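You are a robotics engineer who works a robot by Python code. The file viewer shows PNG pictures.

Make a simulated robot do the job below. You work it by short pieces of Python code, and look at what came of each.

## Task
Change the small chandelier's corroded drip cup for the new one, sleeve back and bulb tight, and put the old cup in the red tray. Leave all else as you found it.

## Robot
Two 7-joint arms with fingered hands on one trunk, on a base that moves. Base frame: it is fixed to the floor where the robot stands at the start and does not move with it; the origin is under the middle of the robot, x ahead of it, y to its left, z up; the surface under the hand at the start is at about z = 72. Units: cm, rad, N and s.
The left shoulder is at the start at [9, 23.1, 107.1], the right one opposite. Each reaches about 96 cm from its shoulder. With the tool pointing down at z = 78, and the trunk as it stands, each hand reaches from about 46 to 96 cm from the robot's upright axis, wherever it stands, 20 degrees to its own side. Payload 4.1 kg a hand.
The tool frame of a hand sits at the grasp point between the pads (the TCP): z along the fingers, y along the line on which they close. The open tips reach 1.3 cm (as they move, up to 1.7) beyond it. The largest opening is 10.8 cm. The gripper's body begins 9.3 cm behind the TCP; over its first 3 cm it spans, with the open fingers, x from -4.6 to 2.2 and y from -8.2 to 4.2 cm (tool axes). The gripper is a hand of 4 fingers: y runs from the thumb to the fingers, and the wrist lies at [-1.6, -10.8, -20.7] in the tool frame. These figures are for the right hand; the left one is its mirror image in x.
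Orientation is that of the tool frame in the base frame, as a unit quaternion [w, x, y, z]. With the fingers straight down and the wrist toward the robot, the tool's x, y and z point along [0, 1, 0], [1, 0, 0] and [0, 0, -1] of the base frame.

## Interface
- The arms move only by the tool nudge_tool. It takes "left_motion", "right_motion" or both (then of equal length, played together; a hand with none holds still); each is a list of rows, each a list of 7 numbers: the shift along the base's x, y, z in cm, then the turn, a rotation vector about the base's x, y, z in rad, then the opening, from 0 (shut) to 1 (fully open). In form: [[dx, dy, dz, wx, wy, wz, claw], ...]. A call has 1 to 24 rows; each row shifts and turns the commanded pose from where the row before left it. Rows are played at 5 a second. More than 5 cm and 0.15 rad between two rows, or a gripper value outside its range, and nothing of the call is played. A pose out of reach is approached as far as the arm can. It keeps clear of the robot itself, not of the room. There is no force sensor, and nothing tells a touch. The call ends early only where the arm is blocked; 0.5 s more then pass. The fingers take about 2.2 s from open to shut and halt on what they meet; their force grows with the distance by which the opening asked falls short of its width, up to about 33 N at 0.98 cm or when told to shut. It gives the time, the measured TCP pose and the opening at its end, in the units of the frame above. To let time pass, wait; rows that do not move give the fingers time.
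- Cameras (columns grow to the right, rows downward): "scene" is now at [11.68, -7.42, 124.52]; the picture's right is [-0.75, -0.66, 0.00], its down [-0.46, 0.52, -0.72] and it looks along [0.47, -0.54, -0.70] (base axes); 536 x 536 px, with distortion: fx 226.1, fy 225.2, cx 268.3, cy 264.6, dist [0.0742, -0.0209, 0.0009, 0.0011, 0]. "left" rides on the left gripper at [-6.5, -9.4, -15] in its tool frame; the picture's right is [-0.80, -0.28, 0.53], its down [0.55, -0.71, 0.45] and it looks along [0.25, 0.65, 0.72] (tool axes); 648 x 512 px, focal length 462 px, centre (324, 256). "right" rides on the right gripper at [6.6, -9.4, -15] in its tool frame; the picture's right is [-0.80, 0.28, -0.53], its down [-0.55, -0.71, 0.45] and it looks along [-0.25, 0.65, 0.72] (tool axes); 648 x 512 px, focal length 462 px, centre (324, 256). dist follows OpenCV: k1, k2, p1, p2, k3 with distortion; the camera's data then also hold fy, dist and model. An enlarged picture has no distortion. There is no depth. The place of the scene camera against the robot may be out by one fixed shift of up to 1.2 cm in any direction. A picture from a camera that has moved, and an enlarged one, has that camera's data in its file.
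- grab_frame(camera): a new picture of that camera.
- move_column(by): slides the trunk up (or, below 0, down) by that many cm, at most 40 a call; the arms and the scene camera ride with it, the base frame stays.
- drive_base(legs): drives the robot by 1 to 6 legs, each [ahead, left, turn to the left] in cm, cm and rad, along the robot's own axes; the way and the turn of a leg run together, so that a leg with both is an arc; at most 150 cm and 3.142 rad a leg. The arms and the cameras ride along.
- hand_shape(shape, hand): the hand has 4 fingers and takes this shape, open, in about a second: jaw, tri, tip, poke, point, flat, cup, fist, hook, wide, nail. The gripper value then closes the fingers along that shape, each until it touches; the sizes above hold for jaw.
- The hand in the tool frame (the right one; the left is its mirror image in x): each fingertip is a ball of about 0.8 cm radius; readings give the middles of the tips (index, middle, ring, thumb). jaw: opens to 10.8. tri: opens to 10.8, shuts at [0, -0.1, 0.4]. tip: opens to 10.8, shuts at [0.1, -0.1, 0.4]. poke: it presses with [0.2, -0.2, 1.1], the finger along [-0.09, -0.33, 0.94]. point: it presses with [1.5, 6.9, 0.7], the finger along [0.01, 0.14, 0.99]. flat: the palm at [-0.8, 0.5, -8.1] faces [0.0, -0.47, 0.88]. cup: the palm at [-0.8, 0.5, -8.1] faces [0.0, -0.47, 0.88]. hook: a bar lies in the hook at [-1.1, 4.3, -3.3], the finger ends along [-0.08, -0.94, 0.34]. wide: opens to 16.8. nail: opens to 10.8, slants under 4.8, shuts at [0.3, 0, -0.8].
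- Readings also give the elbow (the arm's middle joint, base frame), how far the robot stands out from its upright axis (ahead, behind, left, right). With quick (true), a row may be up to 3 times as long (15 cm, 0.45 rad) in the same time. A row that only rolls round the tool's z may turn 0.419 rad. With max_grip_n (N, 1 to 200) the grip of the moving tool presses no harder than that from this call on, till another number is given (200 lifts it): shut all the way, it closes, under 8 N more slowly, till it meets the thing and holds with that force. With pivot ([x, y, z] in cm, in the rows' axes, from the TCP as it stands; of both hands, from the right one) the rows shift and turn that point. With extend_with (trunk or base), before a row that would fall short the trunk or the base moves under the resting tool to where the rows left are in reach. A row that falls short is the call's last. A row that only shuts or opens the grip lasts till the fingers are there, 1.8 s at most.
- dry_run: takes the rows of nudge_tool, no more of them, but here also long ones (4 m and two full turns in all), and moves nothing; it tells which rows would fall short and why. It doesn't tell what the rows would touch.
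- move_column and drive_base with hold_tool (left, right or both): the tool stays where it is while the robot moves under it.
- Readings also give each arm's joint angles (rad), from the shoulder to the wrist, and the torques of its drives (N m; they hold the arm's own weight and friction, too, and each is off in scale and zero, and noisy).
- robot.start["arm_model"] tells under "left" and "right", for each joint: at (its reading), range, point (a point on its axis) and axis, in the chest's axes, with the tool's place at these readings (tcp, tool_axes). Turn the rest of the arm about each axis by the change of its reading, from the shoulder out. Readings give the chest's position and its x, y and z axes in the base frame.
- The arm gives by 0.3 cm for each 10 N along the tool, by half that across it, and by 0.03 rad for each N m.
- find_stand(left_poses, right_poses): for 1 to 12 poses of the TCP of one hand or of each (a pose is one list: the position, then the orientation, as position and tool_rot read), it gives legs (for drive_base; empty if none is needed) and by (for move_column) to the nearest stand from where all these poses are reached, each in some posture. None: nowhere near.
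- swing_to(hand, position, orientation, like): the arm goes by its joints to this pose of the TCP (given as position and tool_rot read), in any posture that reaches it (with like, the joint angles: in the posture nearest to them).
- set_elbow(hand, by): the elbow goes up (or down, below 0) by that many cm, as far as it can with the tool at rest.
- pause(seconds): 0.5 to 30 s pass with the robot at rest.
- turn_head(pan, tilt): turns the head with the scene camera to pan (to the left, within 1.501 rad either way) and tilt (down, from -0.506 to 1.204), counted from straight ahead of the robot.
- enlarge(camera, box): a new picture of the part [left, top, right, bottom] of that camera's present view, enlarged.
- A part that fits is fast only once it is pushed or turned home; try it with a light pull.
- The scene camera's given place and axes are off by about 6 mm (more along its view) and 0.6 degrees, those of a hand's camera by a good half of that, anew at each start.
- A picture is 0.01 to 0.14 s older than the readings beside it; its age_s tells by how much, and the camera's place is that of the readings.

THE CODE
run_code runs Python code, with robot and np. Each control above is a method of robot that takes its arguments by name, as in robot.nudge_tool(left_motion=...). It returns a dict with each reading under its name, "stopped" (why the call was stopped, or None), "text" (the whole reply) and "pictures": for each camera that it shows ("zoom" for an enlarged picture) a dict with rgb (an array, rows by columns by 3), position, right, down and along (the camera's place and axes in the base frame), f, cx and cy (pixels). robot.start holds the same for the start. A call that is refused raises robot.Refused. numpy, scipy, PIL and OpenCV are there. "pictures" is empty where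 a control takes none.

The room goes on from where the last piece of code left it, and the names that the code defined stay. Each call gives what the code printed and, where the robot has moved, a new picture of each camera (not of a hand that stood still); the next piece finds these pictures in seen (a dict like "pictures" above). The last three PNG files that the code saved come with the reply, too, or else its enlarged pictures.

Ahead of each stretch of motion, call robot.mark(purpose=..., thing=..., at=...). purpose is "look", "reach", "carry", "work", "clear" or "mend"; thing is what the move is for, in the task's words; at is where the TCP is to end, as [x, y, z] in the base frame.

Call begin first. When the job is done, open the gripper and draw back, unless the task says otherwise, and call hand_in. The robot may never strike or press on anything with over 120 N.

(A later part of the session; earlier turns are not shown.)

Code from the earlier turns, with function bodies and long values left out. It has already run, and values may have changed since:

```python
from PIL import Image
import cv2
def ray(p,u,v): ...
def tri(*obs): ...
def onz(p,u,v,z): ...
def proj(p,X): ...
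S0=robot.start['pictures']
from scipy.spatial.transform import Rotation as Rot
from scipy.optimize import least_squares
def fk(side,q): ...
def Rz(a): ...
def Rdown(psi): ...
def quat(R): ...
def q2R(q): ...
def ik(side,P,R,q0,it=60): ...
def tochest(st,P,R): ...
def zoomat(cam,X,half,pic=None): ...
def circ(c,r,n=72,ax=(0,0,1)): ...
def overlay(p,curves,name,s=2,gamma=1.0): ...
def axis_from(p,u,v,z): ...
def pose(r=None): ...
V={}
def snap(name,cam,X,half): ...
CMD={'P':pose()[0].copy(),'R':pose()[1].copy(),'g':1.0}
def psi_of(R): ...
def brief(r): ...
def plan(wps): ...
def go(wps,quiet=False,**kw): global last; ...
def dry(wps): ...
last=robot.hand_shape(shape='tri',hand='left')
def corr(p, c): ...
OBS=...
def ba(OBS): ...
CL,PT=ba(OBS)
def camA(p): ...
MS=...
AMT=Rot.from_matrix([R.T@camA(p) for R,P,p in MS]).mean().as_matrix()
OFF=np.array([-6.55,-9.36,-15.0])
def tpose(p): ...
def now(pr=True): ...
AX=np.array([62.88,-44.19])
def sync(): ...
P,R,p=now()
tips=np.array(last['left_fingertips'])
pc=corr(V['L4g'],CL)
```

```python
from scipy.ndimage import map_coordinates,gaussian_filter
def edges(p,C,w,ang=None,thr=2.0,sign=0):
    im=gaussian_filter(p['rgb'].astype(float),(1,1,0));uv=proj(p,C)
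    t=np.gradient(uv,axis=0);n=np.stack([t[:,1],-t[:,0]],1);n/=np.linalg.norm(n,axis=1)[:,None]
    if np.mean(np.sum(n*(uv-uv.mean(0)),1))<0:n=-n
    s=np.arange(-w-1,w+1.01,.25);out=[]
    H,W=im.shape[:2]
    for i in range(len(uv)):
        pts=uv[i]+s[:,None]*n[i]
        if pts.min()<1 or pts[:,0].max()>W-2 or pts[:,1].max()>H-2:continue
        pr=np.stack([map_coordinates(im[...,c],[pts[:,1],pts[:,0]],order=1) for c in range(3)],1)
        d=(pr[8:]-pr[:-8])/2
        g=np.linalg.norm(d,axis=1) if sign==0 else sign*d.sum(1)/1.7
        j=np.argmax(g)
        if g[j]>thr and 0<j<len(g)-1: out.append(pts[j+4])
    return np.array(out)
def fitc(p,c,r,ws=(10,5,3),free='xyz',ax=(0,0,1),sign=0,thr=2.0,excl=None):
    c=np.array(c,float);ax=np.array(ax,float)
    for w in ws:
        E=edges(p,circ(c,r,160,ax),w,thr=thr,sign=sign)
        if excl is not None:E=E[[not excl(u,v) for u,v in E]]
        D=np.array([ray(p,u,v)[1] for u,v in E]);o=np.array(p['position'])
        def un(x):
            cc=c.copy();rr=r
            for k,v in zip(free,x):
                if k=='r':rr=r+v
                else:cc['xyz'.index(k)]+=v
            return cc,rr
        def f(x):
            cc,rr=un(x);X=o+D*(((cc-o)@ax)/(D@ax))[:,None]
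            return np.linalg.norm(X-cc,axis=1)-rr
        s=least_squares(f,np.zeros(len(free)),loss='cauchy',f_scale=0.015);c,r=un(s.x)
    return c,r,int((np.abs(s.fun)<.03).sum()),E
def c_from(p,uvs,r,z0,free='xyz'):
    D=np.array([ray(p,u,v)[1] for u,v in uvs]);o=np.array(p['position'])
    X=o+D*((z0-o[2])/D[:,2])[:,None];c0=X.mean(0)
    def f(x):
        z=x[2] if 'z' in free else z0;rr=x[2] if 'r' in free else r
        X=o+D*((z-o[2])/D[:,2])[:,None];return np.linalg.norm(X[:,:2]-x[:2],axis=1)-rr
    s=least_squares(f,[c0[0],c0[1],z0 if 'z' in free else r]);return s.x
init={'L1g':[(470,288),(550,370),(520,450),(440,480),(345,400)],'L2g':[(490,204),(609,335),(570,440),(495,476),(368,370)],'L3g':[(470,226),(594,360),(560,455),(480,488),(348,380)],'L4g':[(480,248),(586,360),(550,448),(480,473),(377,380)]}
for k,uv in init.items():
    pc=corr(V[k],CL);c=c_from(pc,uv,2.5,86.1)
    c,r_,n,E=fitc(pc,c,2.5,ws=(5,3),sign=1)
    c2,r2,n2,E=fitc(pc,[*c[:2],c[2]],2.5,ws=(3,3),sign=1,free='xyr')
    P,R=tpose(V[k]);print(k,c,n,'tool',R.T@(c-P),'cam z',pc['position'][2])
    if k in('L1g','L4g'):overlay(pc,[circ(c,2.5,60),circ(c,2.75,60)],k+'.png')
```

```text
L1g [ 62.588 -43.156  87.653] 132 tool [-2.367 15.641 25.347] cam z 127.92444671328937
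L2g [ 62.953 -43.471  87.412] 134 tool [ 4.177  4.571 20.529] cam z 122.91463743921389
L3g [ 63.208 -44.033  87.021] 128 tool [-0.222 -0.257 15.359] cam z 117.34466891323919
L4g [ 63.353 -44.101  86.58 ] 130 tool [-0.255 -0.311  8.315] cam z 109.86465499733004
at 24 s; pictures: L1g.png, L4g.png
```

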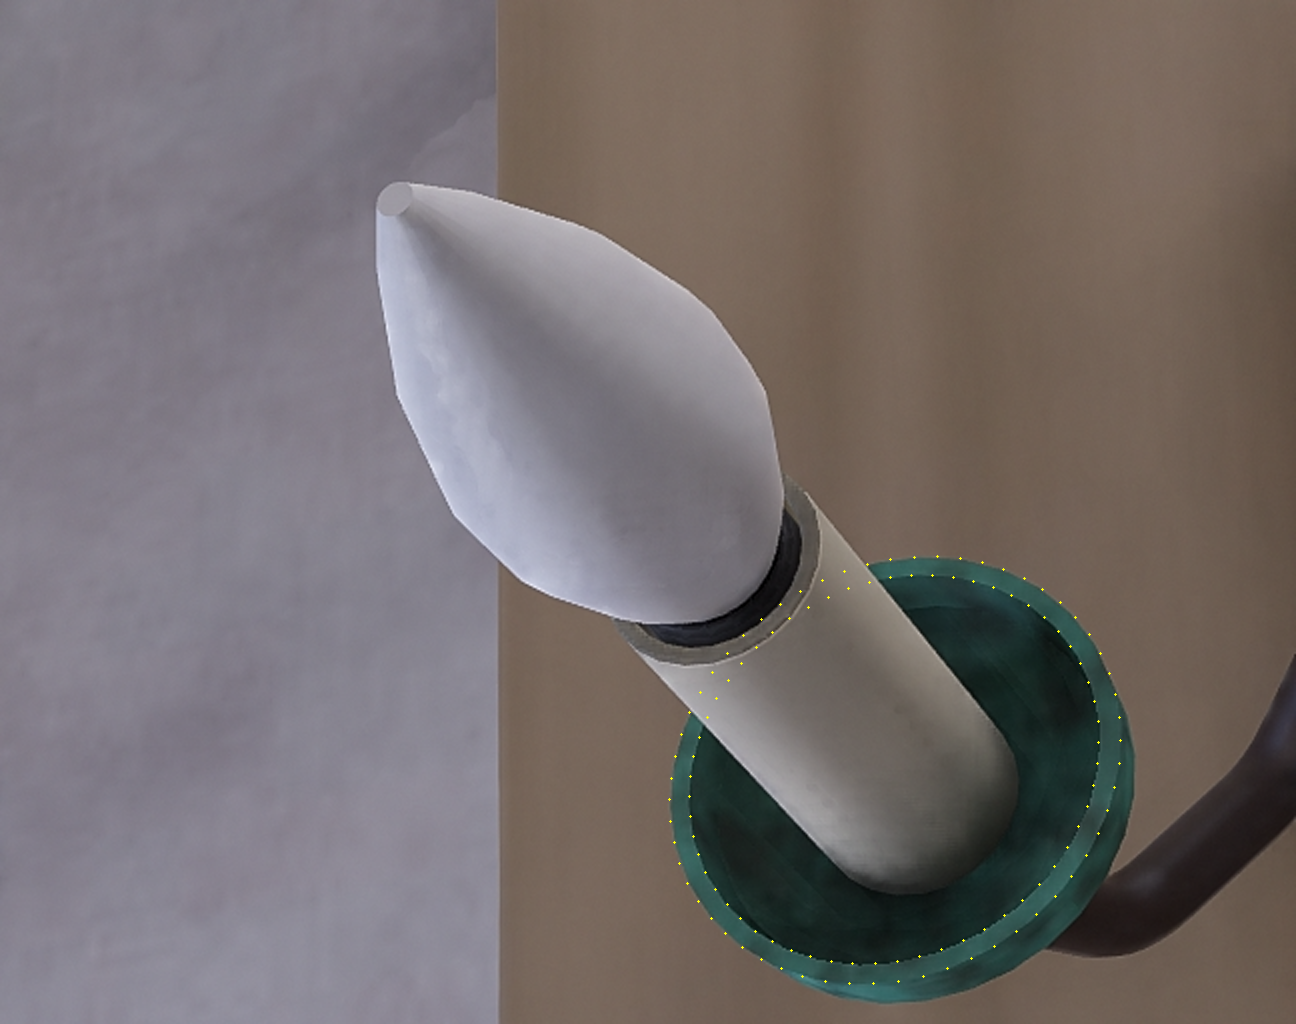

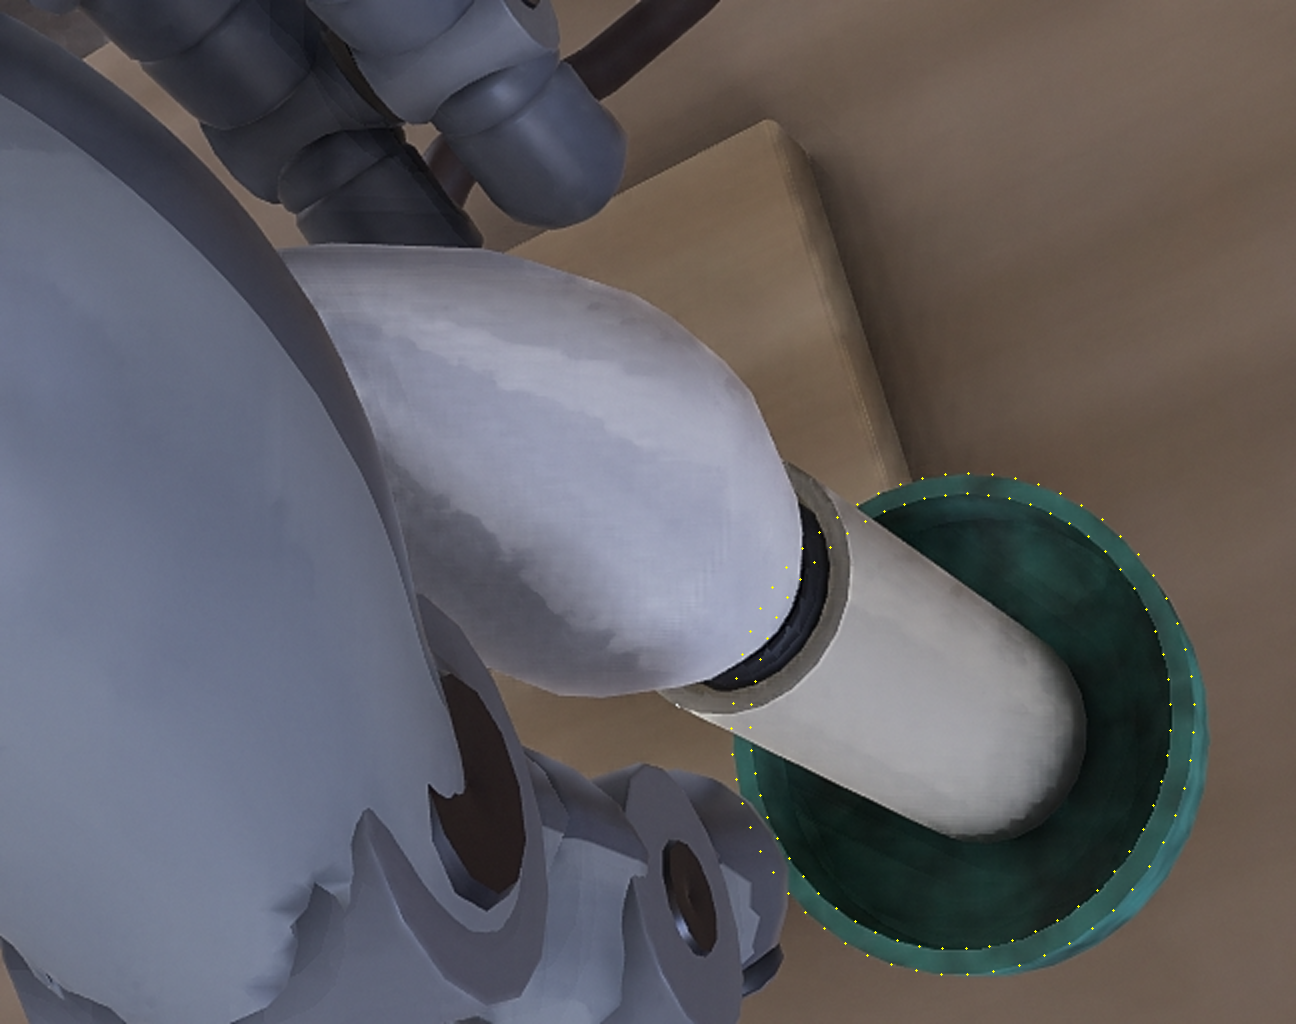

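```python
robot.mark(purpose='work',thing='bulb (unscrew)',at=[62.9,-44.2,95.0])
go([(None,None,0.0)],max_grip_n=10)
V['L5']=dict(robot.grab_frame(camera='left')['pictures']['left'],cam='left',tool=pose())
snap('L5g','left',[*AX,93],110);snap('S5g','scene',[*AX,95],45)
def cupfit(p,c0=None,r=2.6,pr=True):
    pc=corr(p,CL);c,r_,n,E=fitc(pc,c0 if c0 is not None else [*AX,85.8],r,ws=(16,8,4,3),sign=1)
    P,R=tpose(p)
    if pr:print('cup',c,n,'tool',R.T@(c-P),'P',P,'psi %.2f'%psi_of(R),R[:,2])
    return c
for k in('L4g','L5g'):cupfit(V[k])
```

```text
t 25.4 P [ 62.97 -44.    95.07] psi -192.0 z [-0.003  0.003 -1.   ] w 2.6 stop None
  q [1.323, 0.944, -1.035, 0.988, 2.122, -1.84, -1.735] tq [26.95, 11.36, 7.94, -0.06, -0.46, -0.44, 0.07] el [61.86, -15.33, 116.46] chest [5.18, 5.55, 114.57]
  tips [[-0.96, 2.05, 0.52], [0.99, 2.06, 0.36], [2.72, -0.76, -6.43], [0.1, -2.3, 0.26]]
cup [ 62.937 -44.267  85.647] 130 tool [-0.006  0.058  9.25 ] P [ 63.026 -44.29   94.897] psi -192.02 [-0.004  0.    -1.   ]
cup [ 62.921 -44.317  85.747] 128 tool [ 0.011 -0.071  9.289] P [ 62.883 -44.307  95.036] psi -192.16 [-0.003  0.002 -1.   ]
at 25 s; pictures: scene, left, 061_zoom.png, 063_zoom.png
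```

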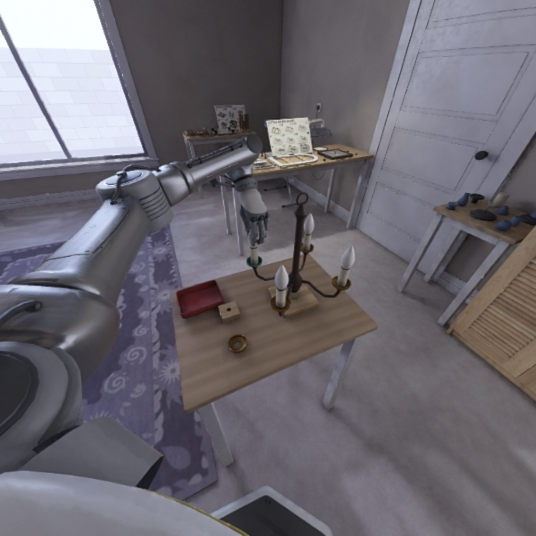

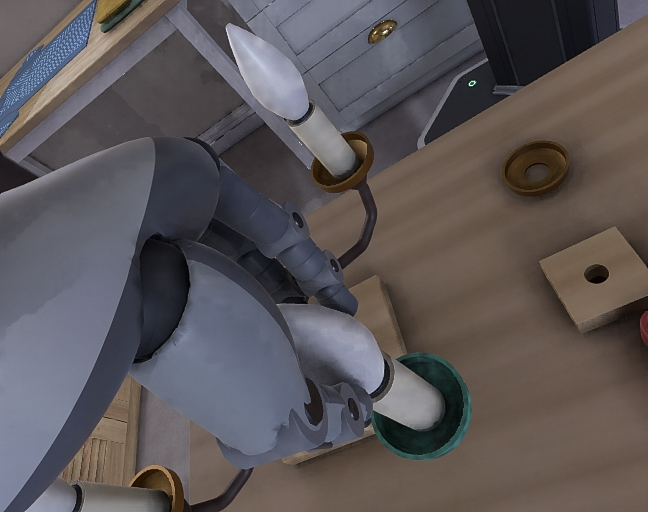

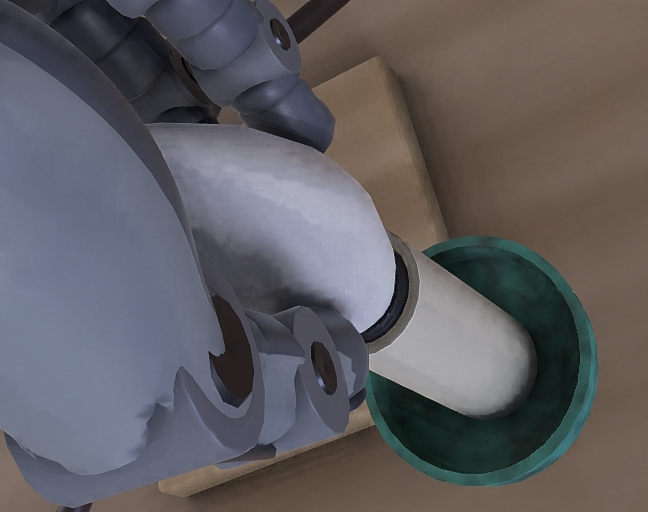

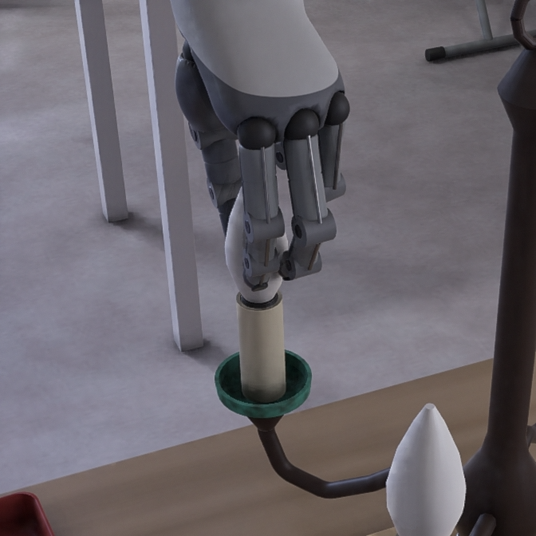

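```python
go([(CMD['P']+[0,0,.05],Rdown(-122),None)])
snap('L6g','left',[*AX,93],110);snap('S6g','scene',[*AX,95],45)
cupfit(V['L6g'])
```

```text
t 27.7 P [ 62.68 -44.09  95.07] psi -122.0 z [-0.002  0.001 -1.   ] w 2.65 stop None
  q [1.267, 1.349, -1.223, 1.674, 1.939, -0.895, -0.447] tq [21.41, 12.45, 12.03, -1.51, -1.17, 0.61, -0.01] el [67.63, -1.52, 119.67] chest [5.16, 5.63, 114.26]
  tips [[-0.86, 2.05, 0.47], [1.0, 2.22, 0.51], [2.75, -0.4, -7.07], [0.1, -2.3, 0.26]]
cup [ 62.805 -44.206  85.597] 130 tool [0.08  0.021 9.378] P [ 62.736 -44.159  94.975] psi -122.09 [ 0.001  0.001 -1.   ]
at 28 s; pictures: scene, left, 067_zoom.png, 069_zoom.png
```

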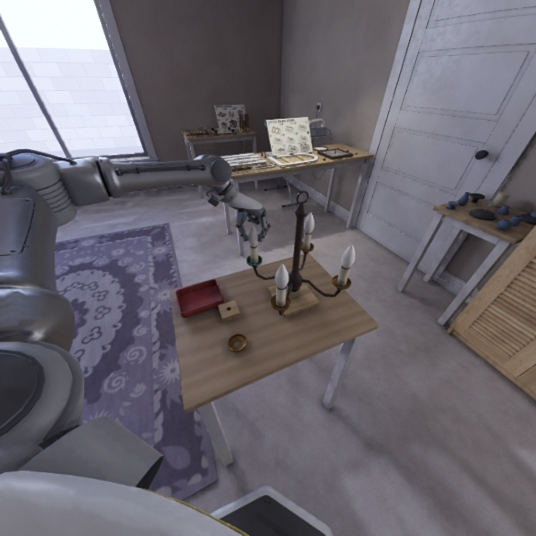

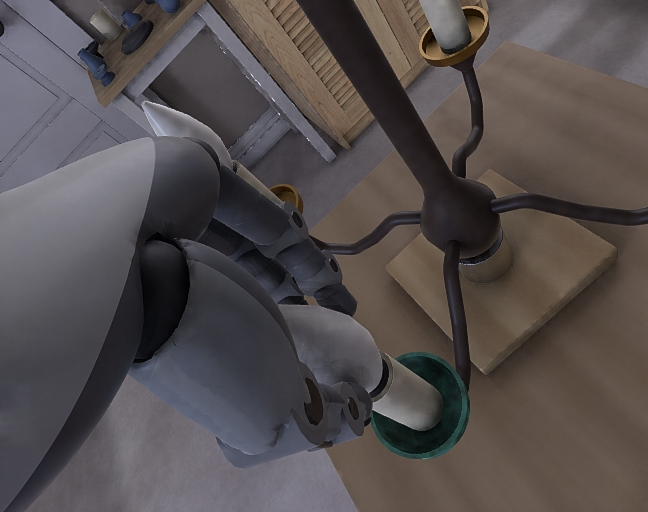

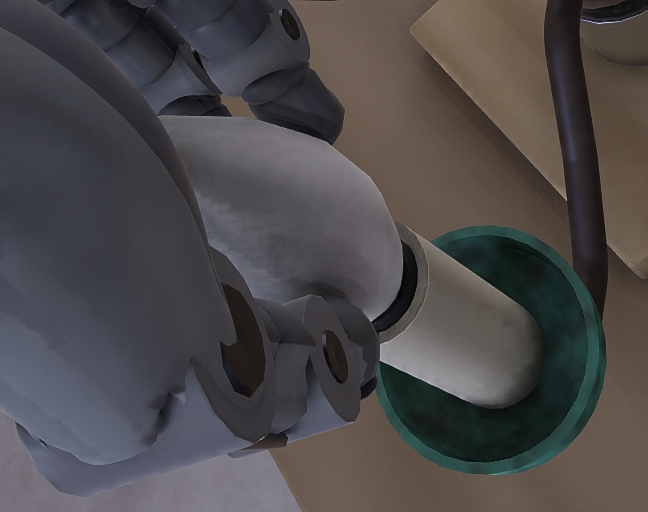

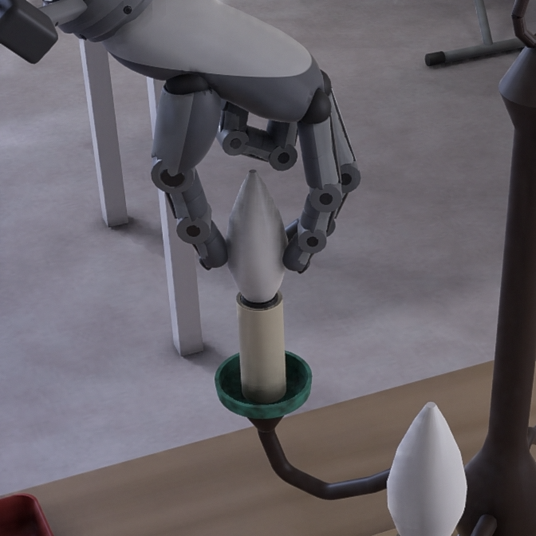

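```python
go([(CMD['P']+[0,0,.05],Rdown(-52),None)])
snap('L7g','left',[*AX,93],110);snap('S7g','scene',[*AX,95],45)
cupfit(V['L7g'])
def rect(p,c,hw=4,z0=83,z1=103,res=0.02):
    # picture resampled on the vertical plane through c that faces the camera
    c=np.array([c[0],c[1],0.]);d=c-p['position'];d[2]=0;d/=np.linalg.norm(d);rt=np.array([d[1],-d[0],0])
    s=np.arange(-hw,hw,res);z=np.arange(z1,z0,-res)
    X=c+s[None,:,None]*rt+z[:,None,None]*np.array([0,0,1.])
    uv=proj(p,X.reshape(-1,3)).reshape(len(z),len(s),2).astype(np.float32)
    return cv2.remap(p['rgb'],uv[...,0],uv[...,1],cv2.INTER_CUBIC)
def strip(keys,name,**kw):
    ims=[rect(V[k],AX,**kw) for k in keys];im=np.hstack(ims).copy()
    Image.fromarray(im).save(name);return ims
ims=strip(['S1g','S6g','S7g'],'a.png')
```

```text
t 30.0 P [ 62.79 -44.3   95.16] psi -52.3 z [-0.003  0.001 -1.   ] w 2.6 stop None
  q [1.278, 1.34, -1.361, 2.005, 0.939, -1.176, 1.417] tq [19.67, 11.15, 10.93, -1.46, -1.24, -0.9, -0.17] el [67.46, -1.56, 119.56] chest [5.09, 5.44, 114.13]
  tips [[-1.06, 1.96, 0.52], [0.89, 2.22, 0.42], [2.75, -0.4, -7.07], [0.1, -2.3, 0.26]]
cup [ 62.762 -44.238  85.755] 130 tool [0.028 0.043 9.444] P [ 62.731 -44.224  95.198] psi -52.07 [-0.002  0.    -1.   ]
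at 30 s; pictures: scene, left, a.png
```

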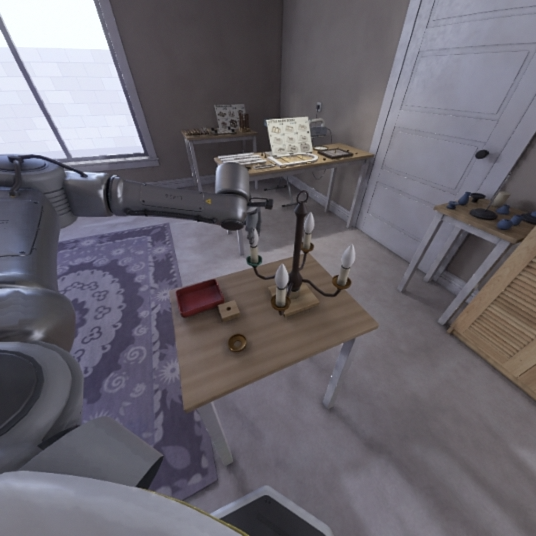

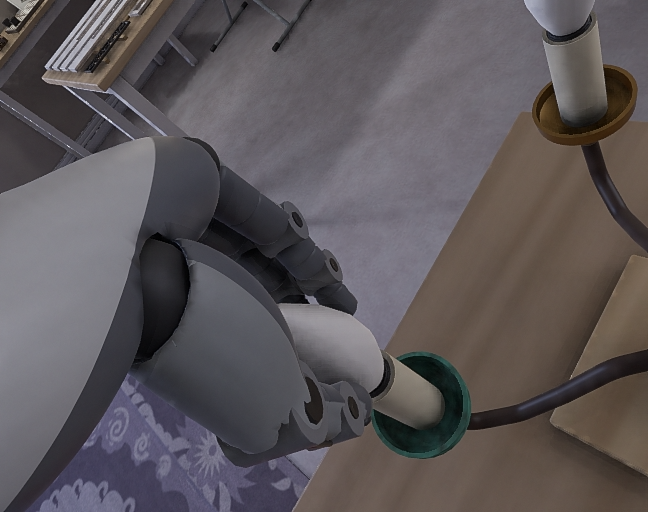

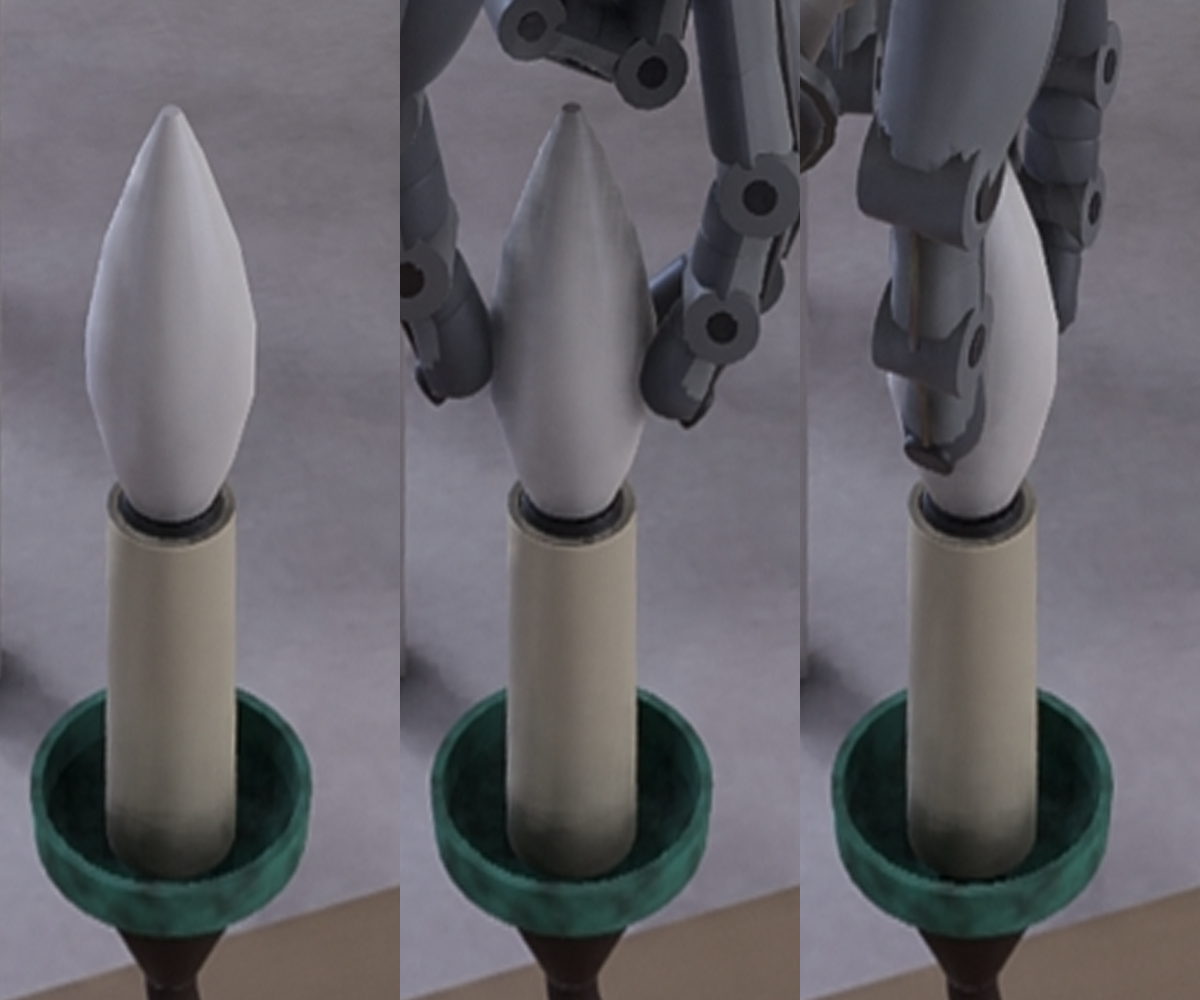

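```python
ims=strip(['S1g','S5g','S6g','S7g'],'a.png',hw=2,z0=90.5,z1=95.5,res=0.0125)
ims=[]
for k in ('L4g','L5g','L6g','L7g'):
    pc=corr(V[k],CL);c=cupfit(V[k],pr=False);ims.append(rect(pc,c,hw=2,z0=c[2]+2.5,z1=c[2]+9,res=0.0125))
Image.fromarray(np.hstack(ims)).save('b.png')
```

```text
at 30 s; pictures: a.png, b.png
```

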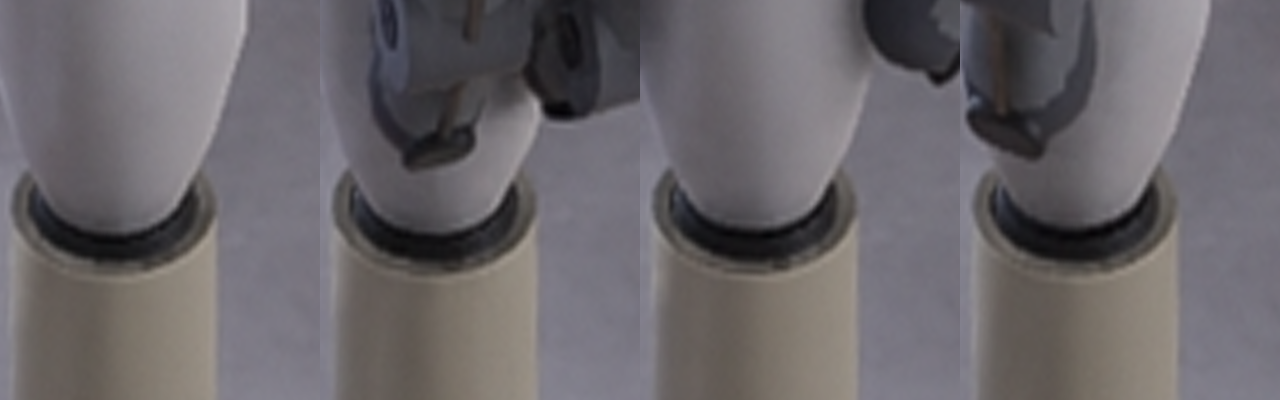

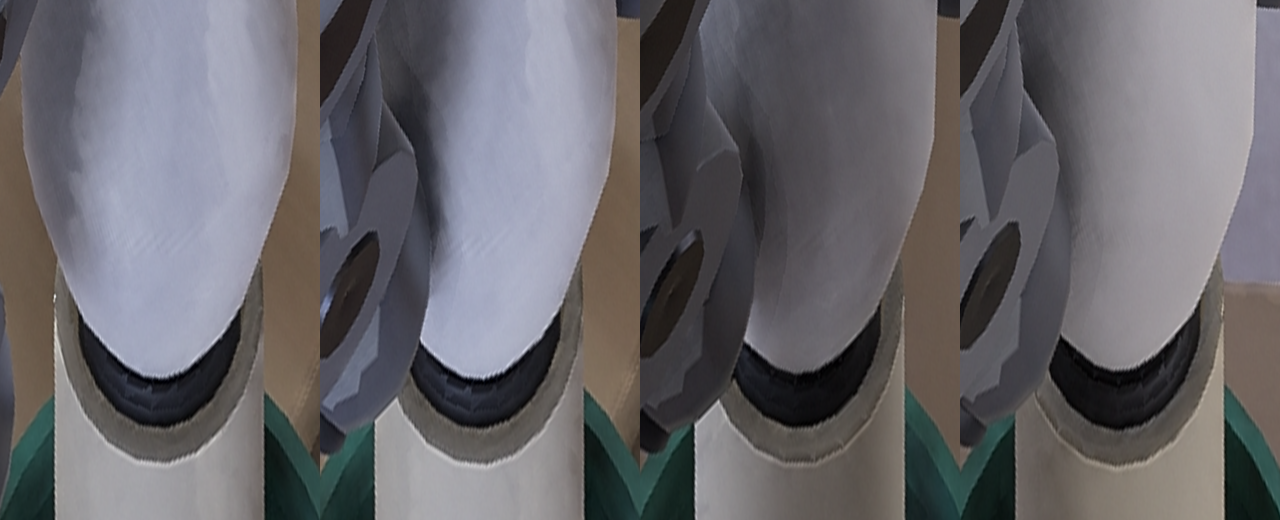

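```python
rise=0.11;nst=1;HK=['L5g','L7g'];SK=['S1g','S7g']
def unscrew(pull=0.15):
    global rise,nst
    nst+=1
    robot.mark(purpose='work',thing='bulb (unscrew)',at=[62.9,-44.2,round(95.2+rise,1)])
    dz=(95.0+rise)-CMD['P'][2]
    go([(None,None,.42),(CMD['P']+[0,0,0],Rdown(-192),None,3,0.3)],quiet=True)
    go([(None,None,0.0),(np.r_[CMD['P'][:2],95.0+rise+0.11+pull],Rdown(-52),None)])
    rise+=0.11
    a,b='LU%d'%nst,'SU%d'%nst
    snap(a,'left',[*AX,93],110);snap(b,'scene',[*AX,95],45);HK.append(a);SK.append(b)
    cupfit(V[a]);showstrips()
def showstrips(n=4):
    strip([SK[0]]+SK[1:][-(n-1):],'a.png',hw=2,z0=90.5,z1=95.5,res=0.0125)
    ims=[]
    for k in [HK[0]]+HK[1:][-(n-1):]:
        pc=corr(V[k],CL);c=cupfit(V[k],pr=False);ims.append(rect(pc,c,hw=2,z0=c[2]+2.5,z1=c[2]+9,res=0.0125))
    Image.fromarray(np.hstack(ims)).save('b.png')
unscrew()
```

```text
t 38.8 P [ 62.86 -44.21  95.56] psi -52.2 z [-0.002 -0.001 -1.   ] w 2.78 stop None
  q [1.333, 1.354, -1.426, 2.012, 0.949, -1.15, 1.436] tq [21.32, 11.73, 11.83, -1.72, -1.82, -1.09, -0.25] el [67.31, -1.74, 120.4] chest [5.08, 5.53, 114.17]
  tips [[-0.96, 2.04, 0.55], [0.95, 2.17, 0.45], [2.72, -0.43, -7.12], [0.06, -2.31, 0.35]]
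cup [ 62.354 -44.133  86.742] 87 tool [-0.157 -0.397  8.66 ] P [ 62.728 -44.325  95.402] psi -52.24 [-0.001 -0.003 -1.   ]
at 39 s; pictures: scene, a.png, b.png
```

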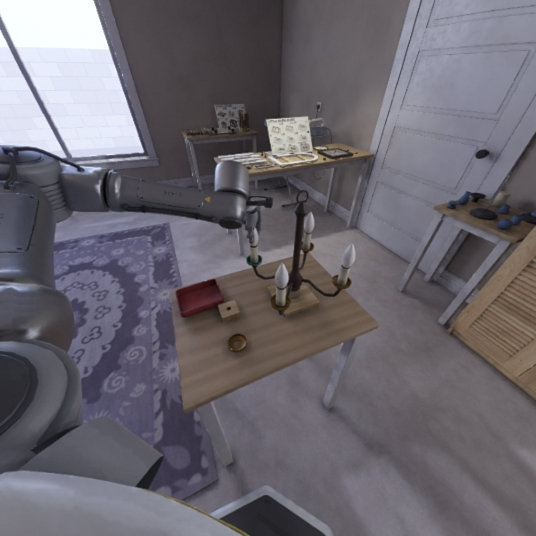

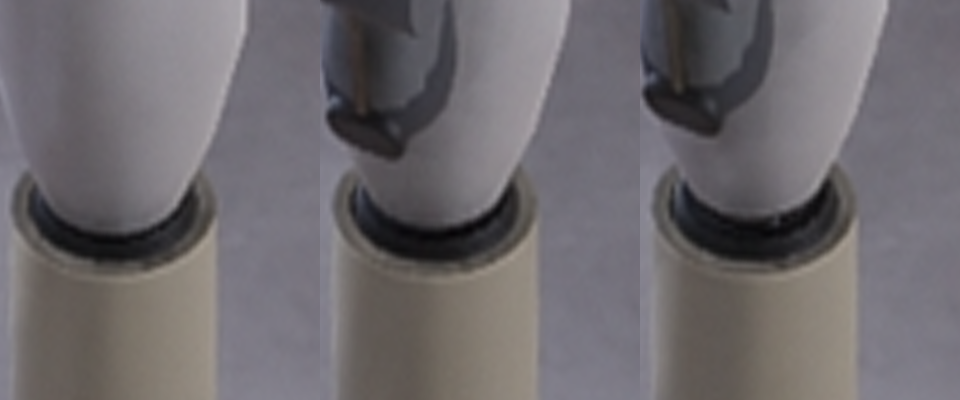

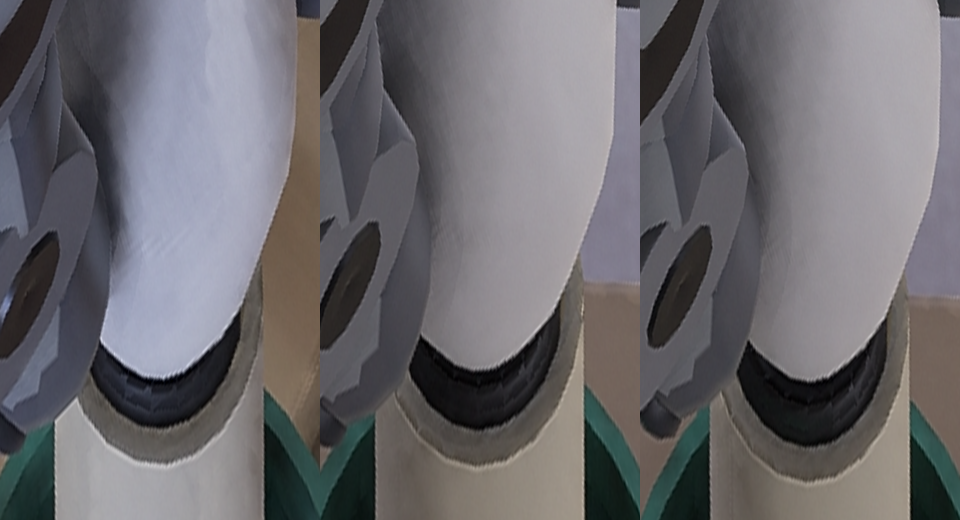

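```python
def fitbest(pc,c0,r,sign=1,spread=0.25,ws=(8,4,3),free='xyz',ax=(0,0,1),thr=2.0):
    best=None
    for d in [(0,0,0),(1,0,0),(-1,0,0),(0,1,0),(0,-1,0),(0,0,1),(0,0,-1)]:
        try:res=fitc(pc,np.array(c0)+spread*np.array(d),r,ws=ws,sign=sign,free=free,ax=ax,thr=thr)
        except Exception as e:continue
        if best is None or res[2]>best[2]:best=res
    return best
def cupfit(p,c0=None,r=2.6,pr=True):
    pc=corr(p,CL);c,r_,n,E=fitbest(pc,c0 if c0 is not None else [62.85,-44.25,85.7],r)
    P,R=tpose(p)
    if pr:print('cup',c,n,'tool',R.T@(c-P),'P',P,'psi %.2f'%psi_of(R),R[:,2])
    return c
cupfit(V['LU2'])
unscrew()
```

```text
cup [ 62.772 -44.407  85.678] 131 tool [0.008 0.073 9.724] P [ 62.728 -44.325  95.402] psi -52.24 [-0.001 -0.003 -1.   ]
t 47.2 P [ 62.79 -44.12  95.79] psi -51.5 z [ 0.003 -0.003 -1.   ] w 2.9 stop None
  q [1.349, 1.353, -1.456, 2.011, 0.942, -1.145, 1.457] tq [19.39, 10.63, 9.28, -2.04, -1.55, -0.92, -0.2] el [67.34, -1.37, 121.51] chest [5.13, 5.51, 114.41]
  tips [[-0.89, 2.21, 0.32], [0.96, 2.18, 0.42], [2.74, -0.35, -7.05], [0.13, -2.22, 0.44]]
cup [ 62.781 -44.358  85.853] 135 tool [-0.01   0.05  10.032] P [ 62.746 -44.278  95.885] psi -51.60 [ 0.001 -0.003 -1.   ]
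at 47 s; pictures: scene, left, a.png, b.png
```

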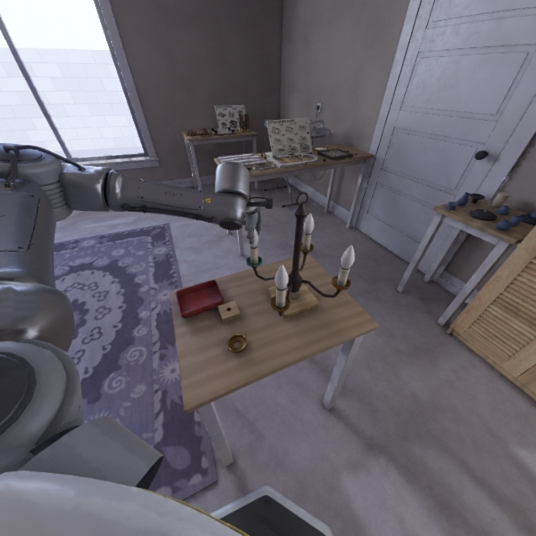

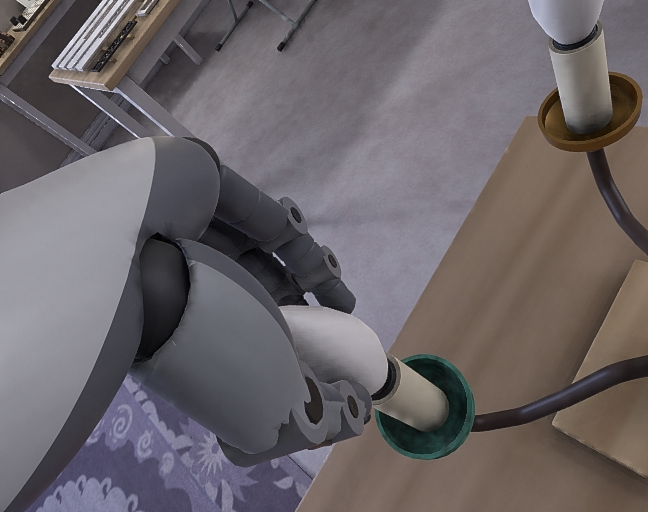

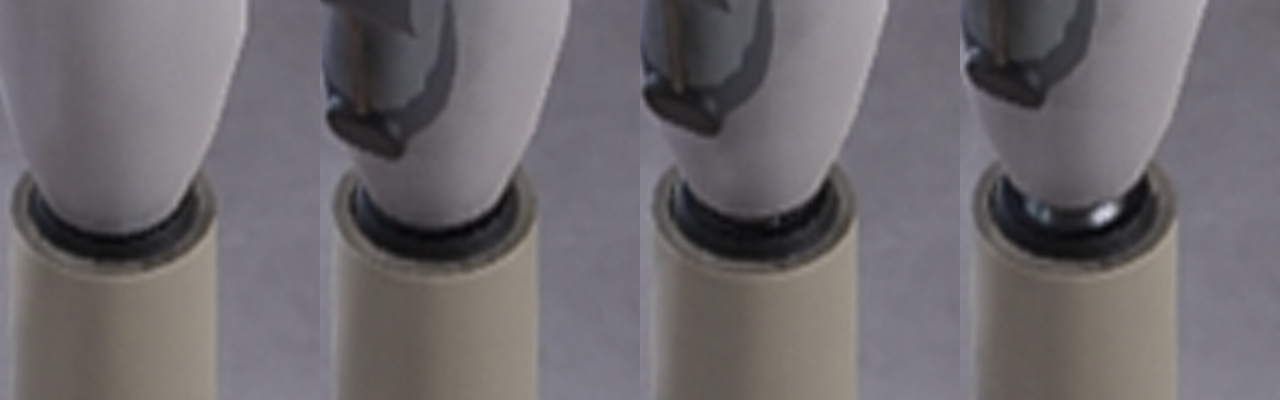

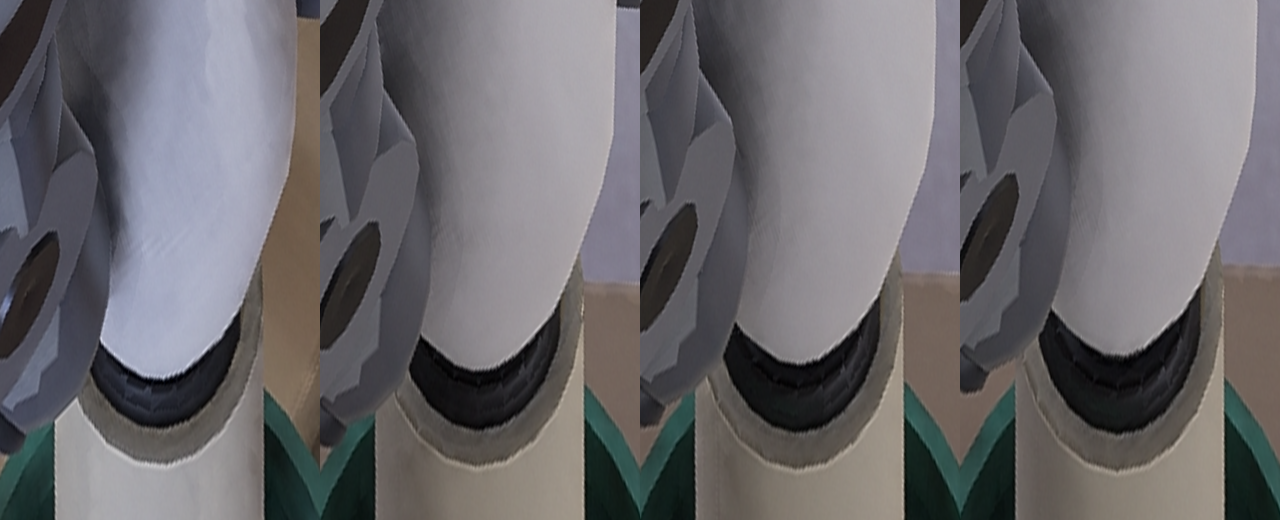

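```python
def unscrew(hrel,pull=0.17):
    # hrel: measured height of the tool over the cup's rim now
    global rise,nst
    nst+=1
    robot.mark(purpose='work',thing='bulb (unscrew)',at=[62.9,-44.2,round(95.2+rise,1)])
    dz=(9.35+rise)-hrel
    go([(None,None,.42),(CMD['P']+[0,0,dz],None,None),(None,Rdown(-192),None,3,0.3)],quiet=True)
    go([(None,None,0.0),(CMD['P']+[0,0,0.11+pull],Rdown(-52),None)])
    rise+=0.11
    a,b='LU%d'%nst,'SU%d'%nst
    snap(a,'left',[*AX,93],110);snap(b,'scene',[*AX,95],45);HK.append(a);SK.append(b)
    cupfit(V[a]);showstrips()
unscrew(10.03)
```

```text
t 55.8 P [ 62.84 -44.15  95.67] psi -51.8 z [-0.002 -0.007 -1.   ] w 2.79 stop None
  q [1.391, 1.36, -1.517, 2.012, 0.941, -1.11, 1.473] tq [21.94, 10.26, 11.69, -1.61, -2.0, -0.79, 0.07] el [67.36, -1.75, 122.09] chest [5.11, 5.49, 114.68]
  tips [[-0.87, 2.14, 0.35], [0.85, 2.18, 0.45], [2.79, -0.52, -7.11], [0.08, -2.27, 0.24]]
cup [ 62.735 -44.379  85.741] 130 tool [-0.026  0.003  9.895] P [ 62.757 -44.304  95.636] psi -51.87 [-0.    -0.006 -1.   ]
at 56 s; pictures: scene, a.png, b.png
```

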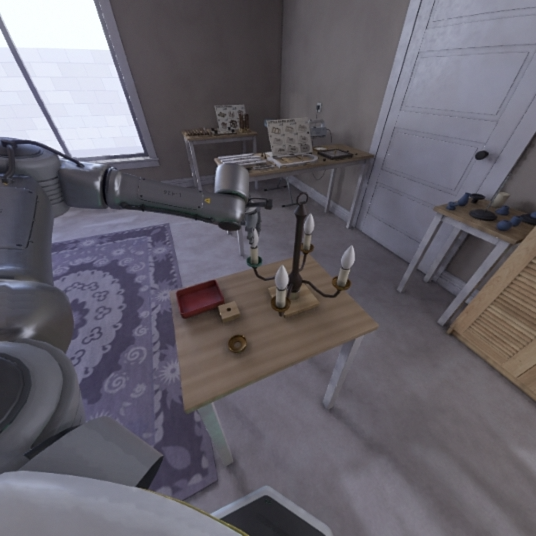

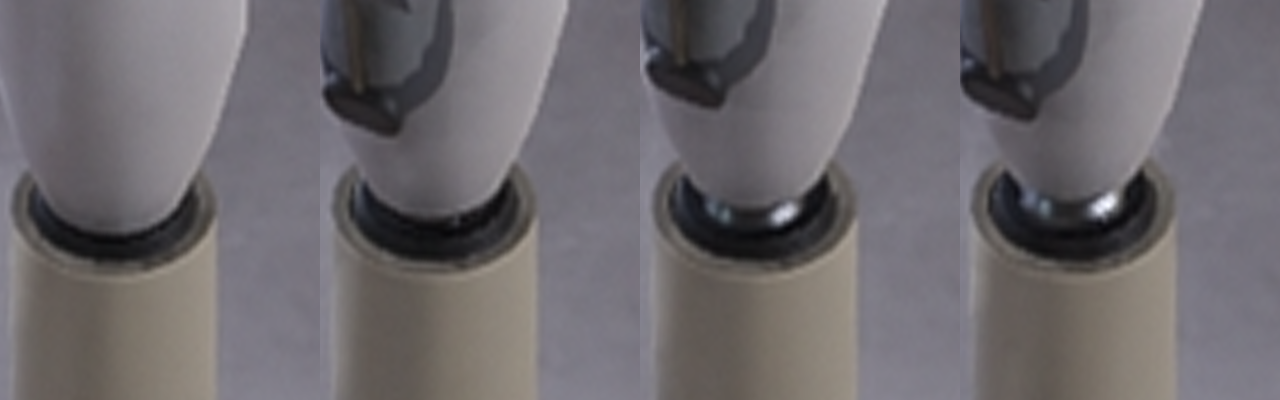

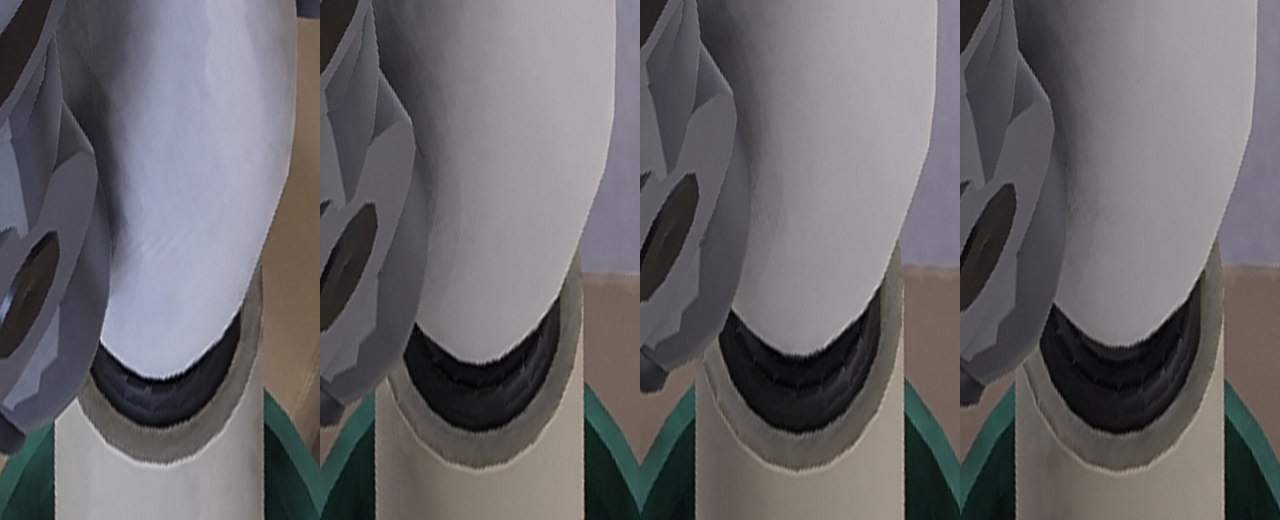

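```python
unscrew(9.895,pull=0.22)
```

```text
t 64.5 P [ 62.79 -44.32  95.8 ] psi -52.1 z [-0.006 -0.002 -1.   ] w 2.7 stop None
  q [1.447, 1.365, -1.576, 2.014, 0.963, -1.089, 1.478] tq [21.62, 9.82, 10.49, -1.79, -1.57, -1.04, -0.18] el [66.95, -1.63, 122.95] chest [5.09, 5.44, 114.34]
  tips [[-1.1, 2.07, 0.47], [0.85, 2.22, 0.44], [2.79, -0.43, -7.06], [0.11, -2.35, 0.26]]
cup [ 62.665 -44.392  85.838] 130 tool [ 0.038  0.083 10.139] P [ 62.624 -44.322  95.977] psi -52.04 [-0.004 -0.003 -1.   ]
at 64 s; pictures: scene, a.png, b.png
```

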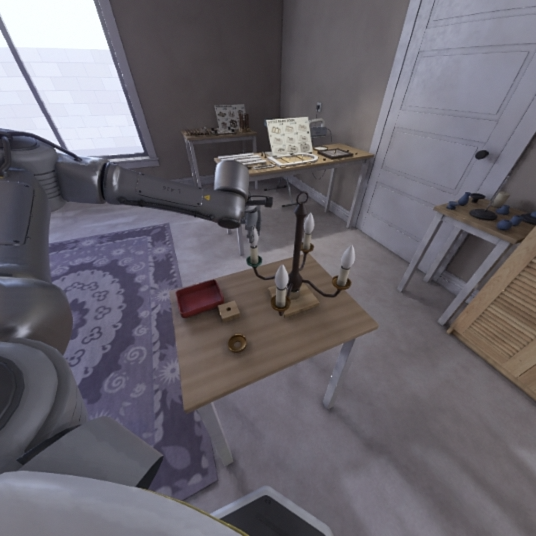

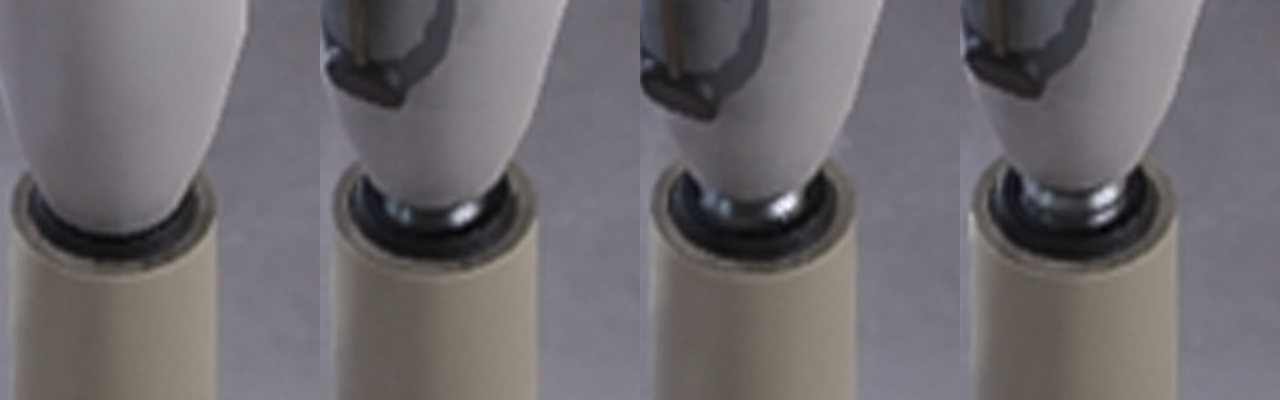

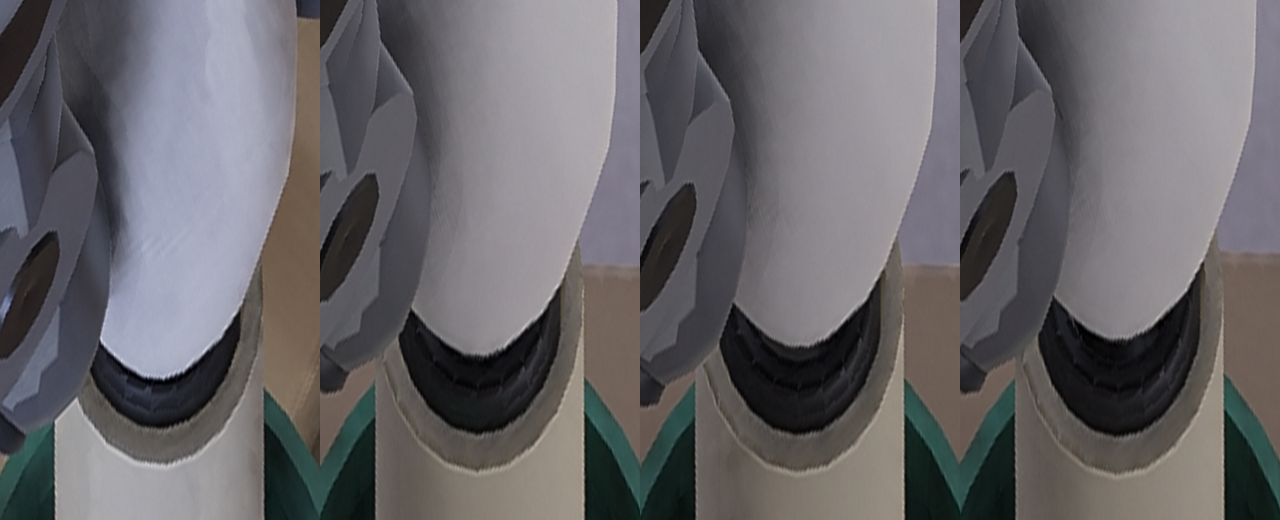

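```python
unscrew(10.14,pull=0.22)
```

```text
t 73.2 P [ 62.88 -44.06  96.01] psi -51.7 z [ 0.    -0.006 -1.   ] w 3.04 stop None
  q [1.424, 1.361, -1.574, 2.014, 0.934, -1.086, 1.497] tq [21.87, 9.76, 10.9, -2.06, -1.83, -0.65, -0.11] el [67.01, -1.9, 123.36] chest [5.07, 5.56, 115.3]
  tips [[-1.04, 2.06, 0.41], [0.88, 2.21, 0.35], [2.73, -0.48, -7.05], [0.13, -2.11, 0.31]]
cup [ 62.87  -44.315  85.808] 131 tool [ 0.001  0.044 10.205] P [ 62.861 -44.21   96.013] psi -51.75 [-0.002 -0.007 -1.   ]
at 73 s; pictures: scene, left, a.png, b.png
```

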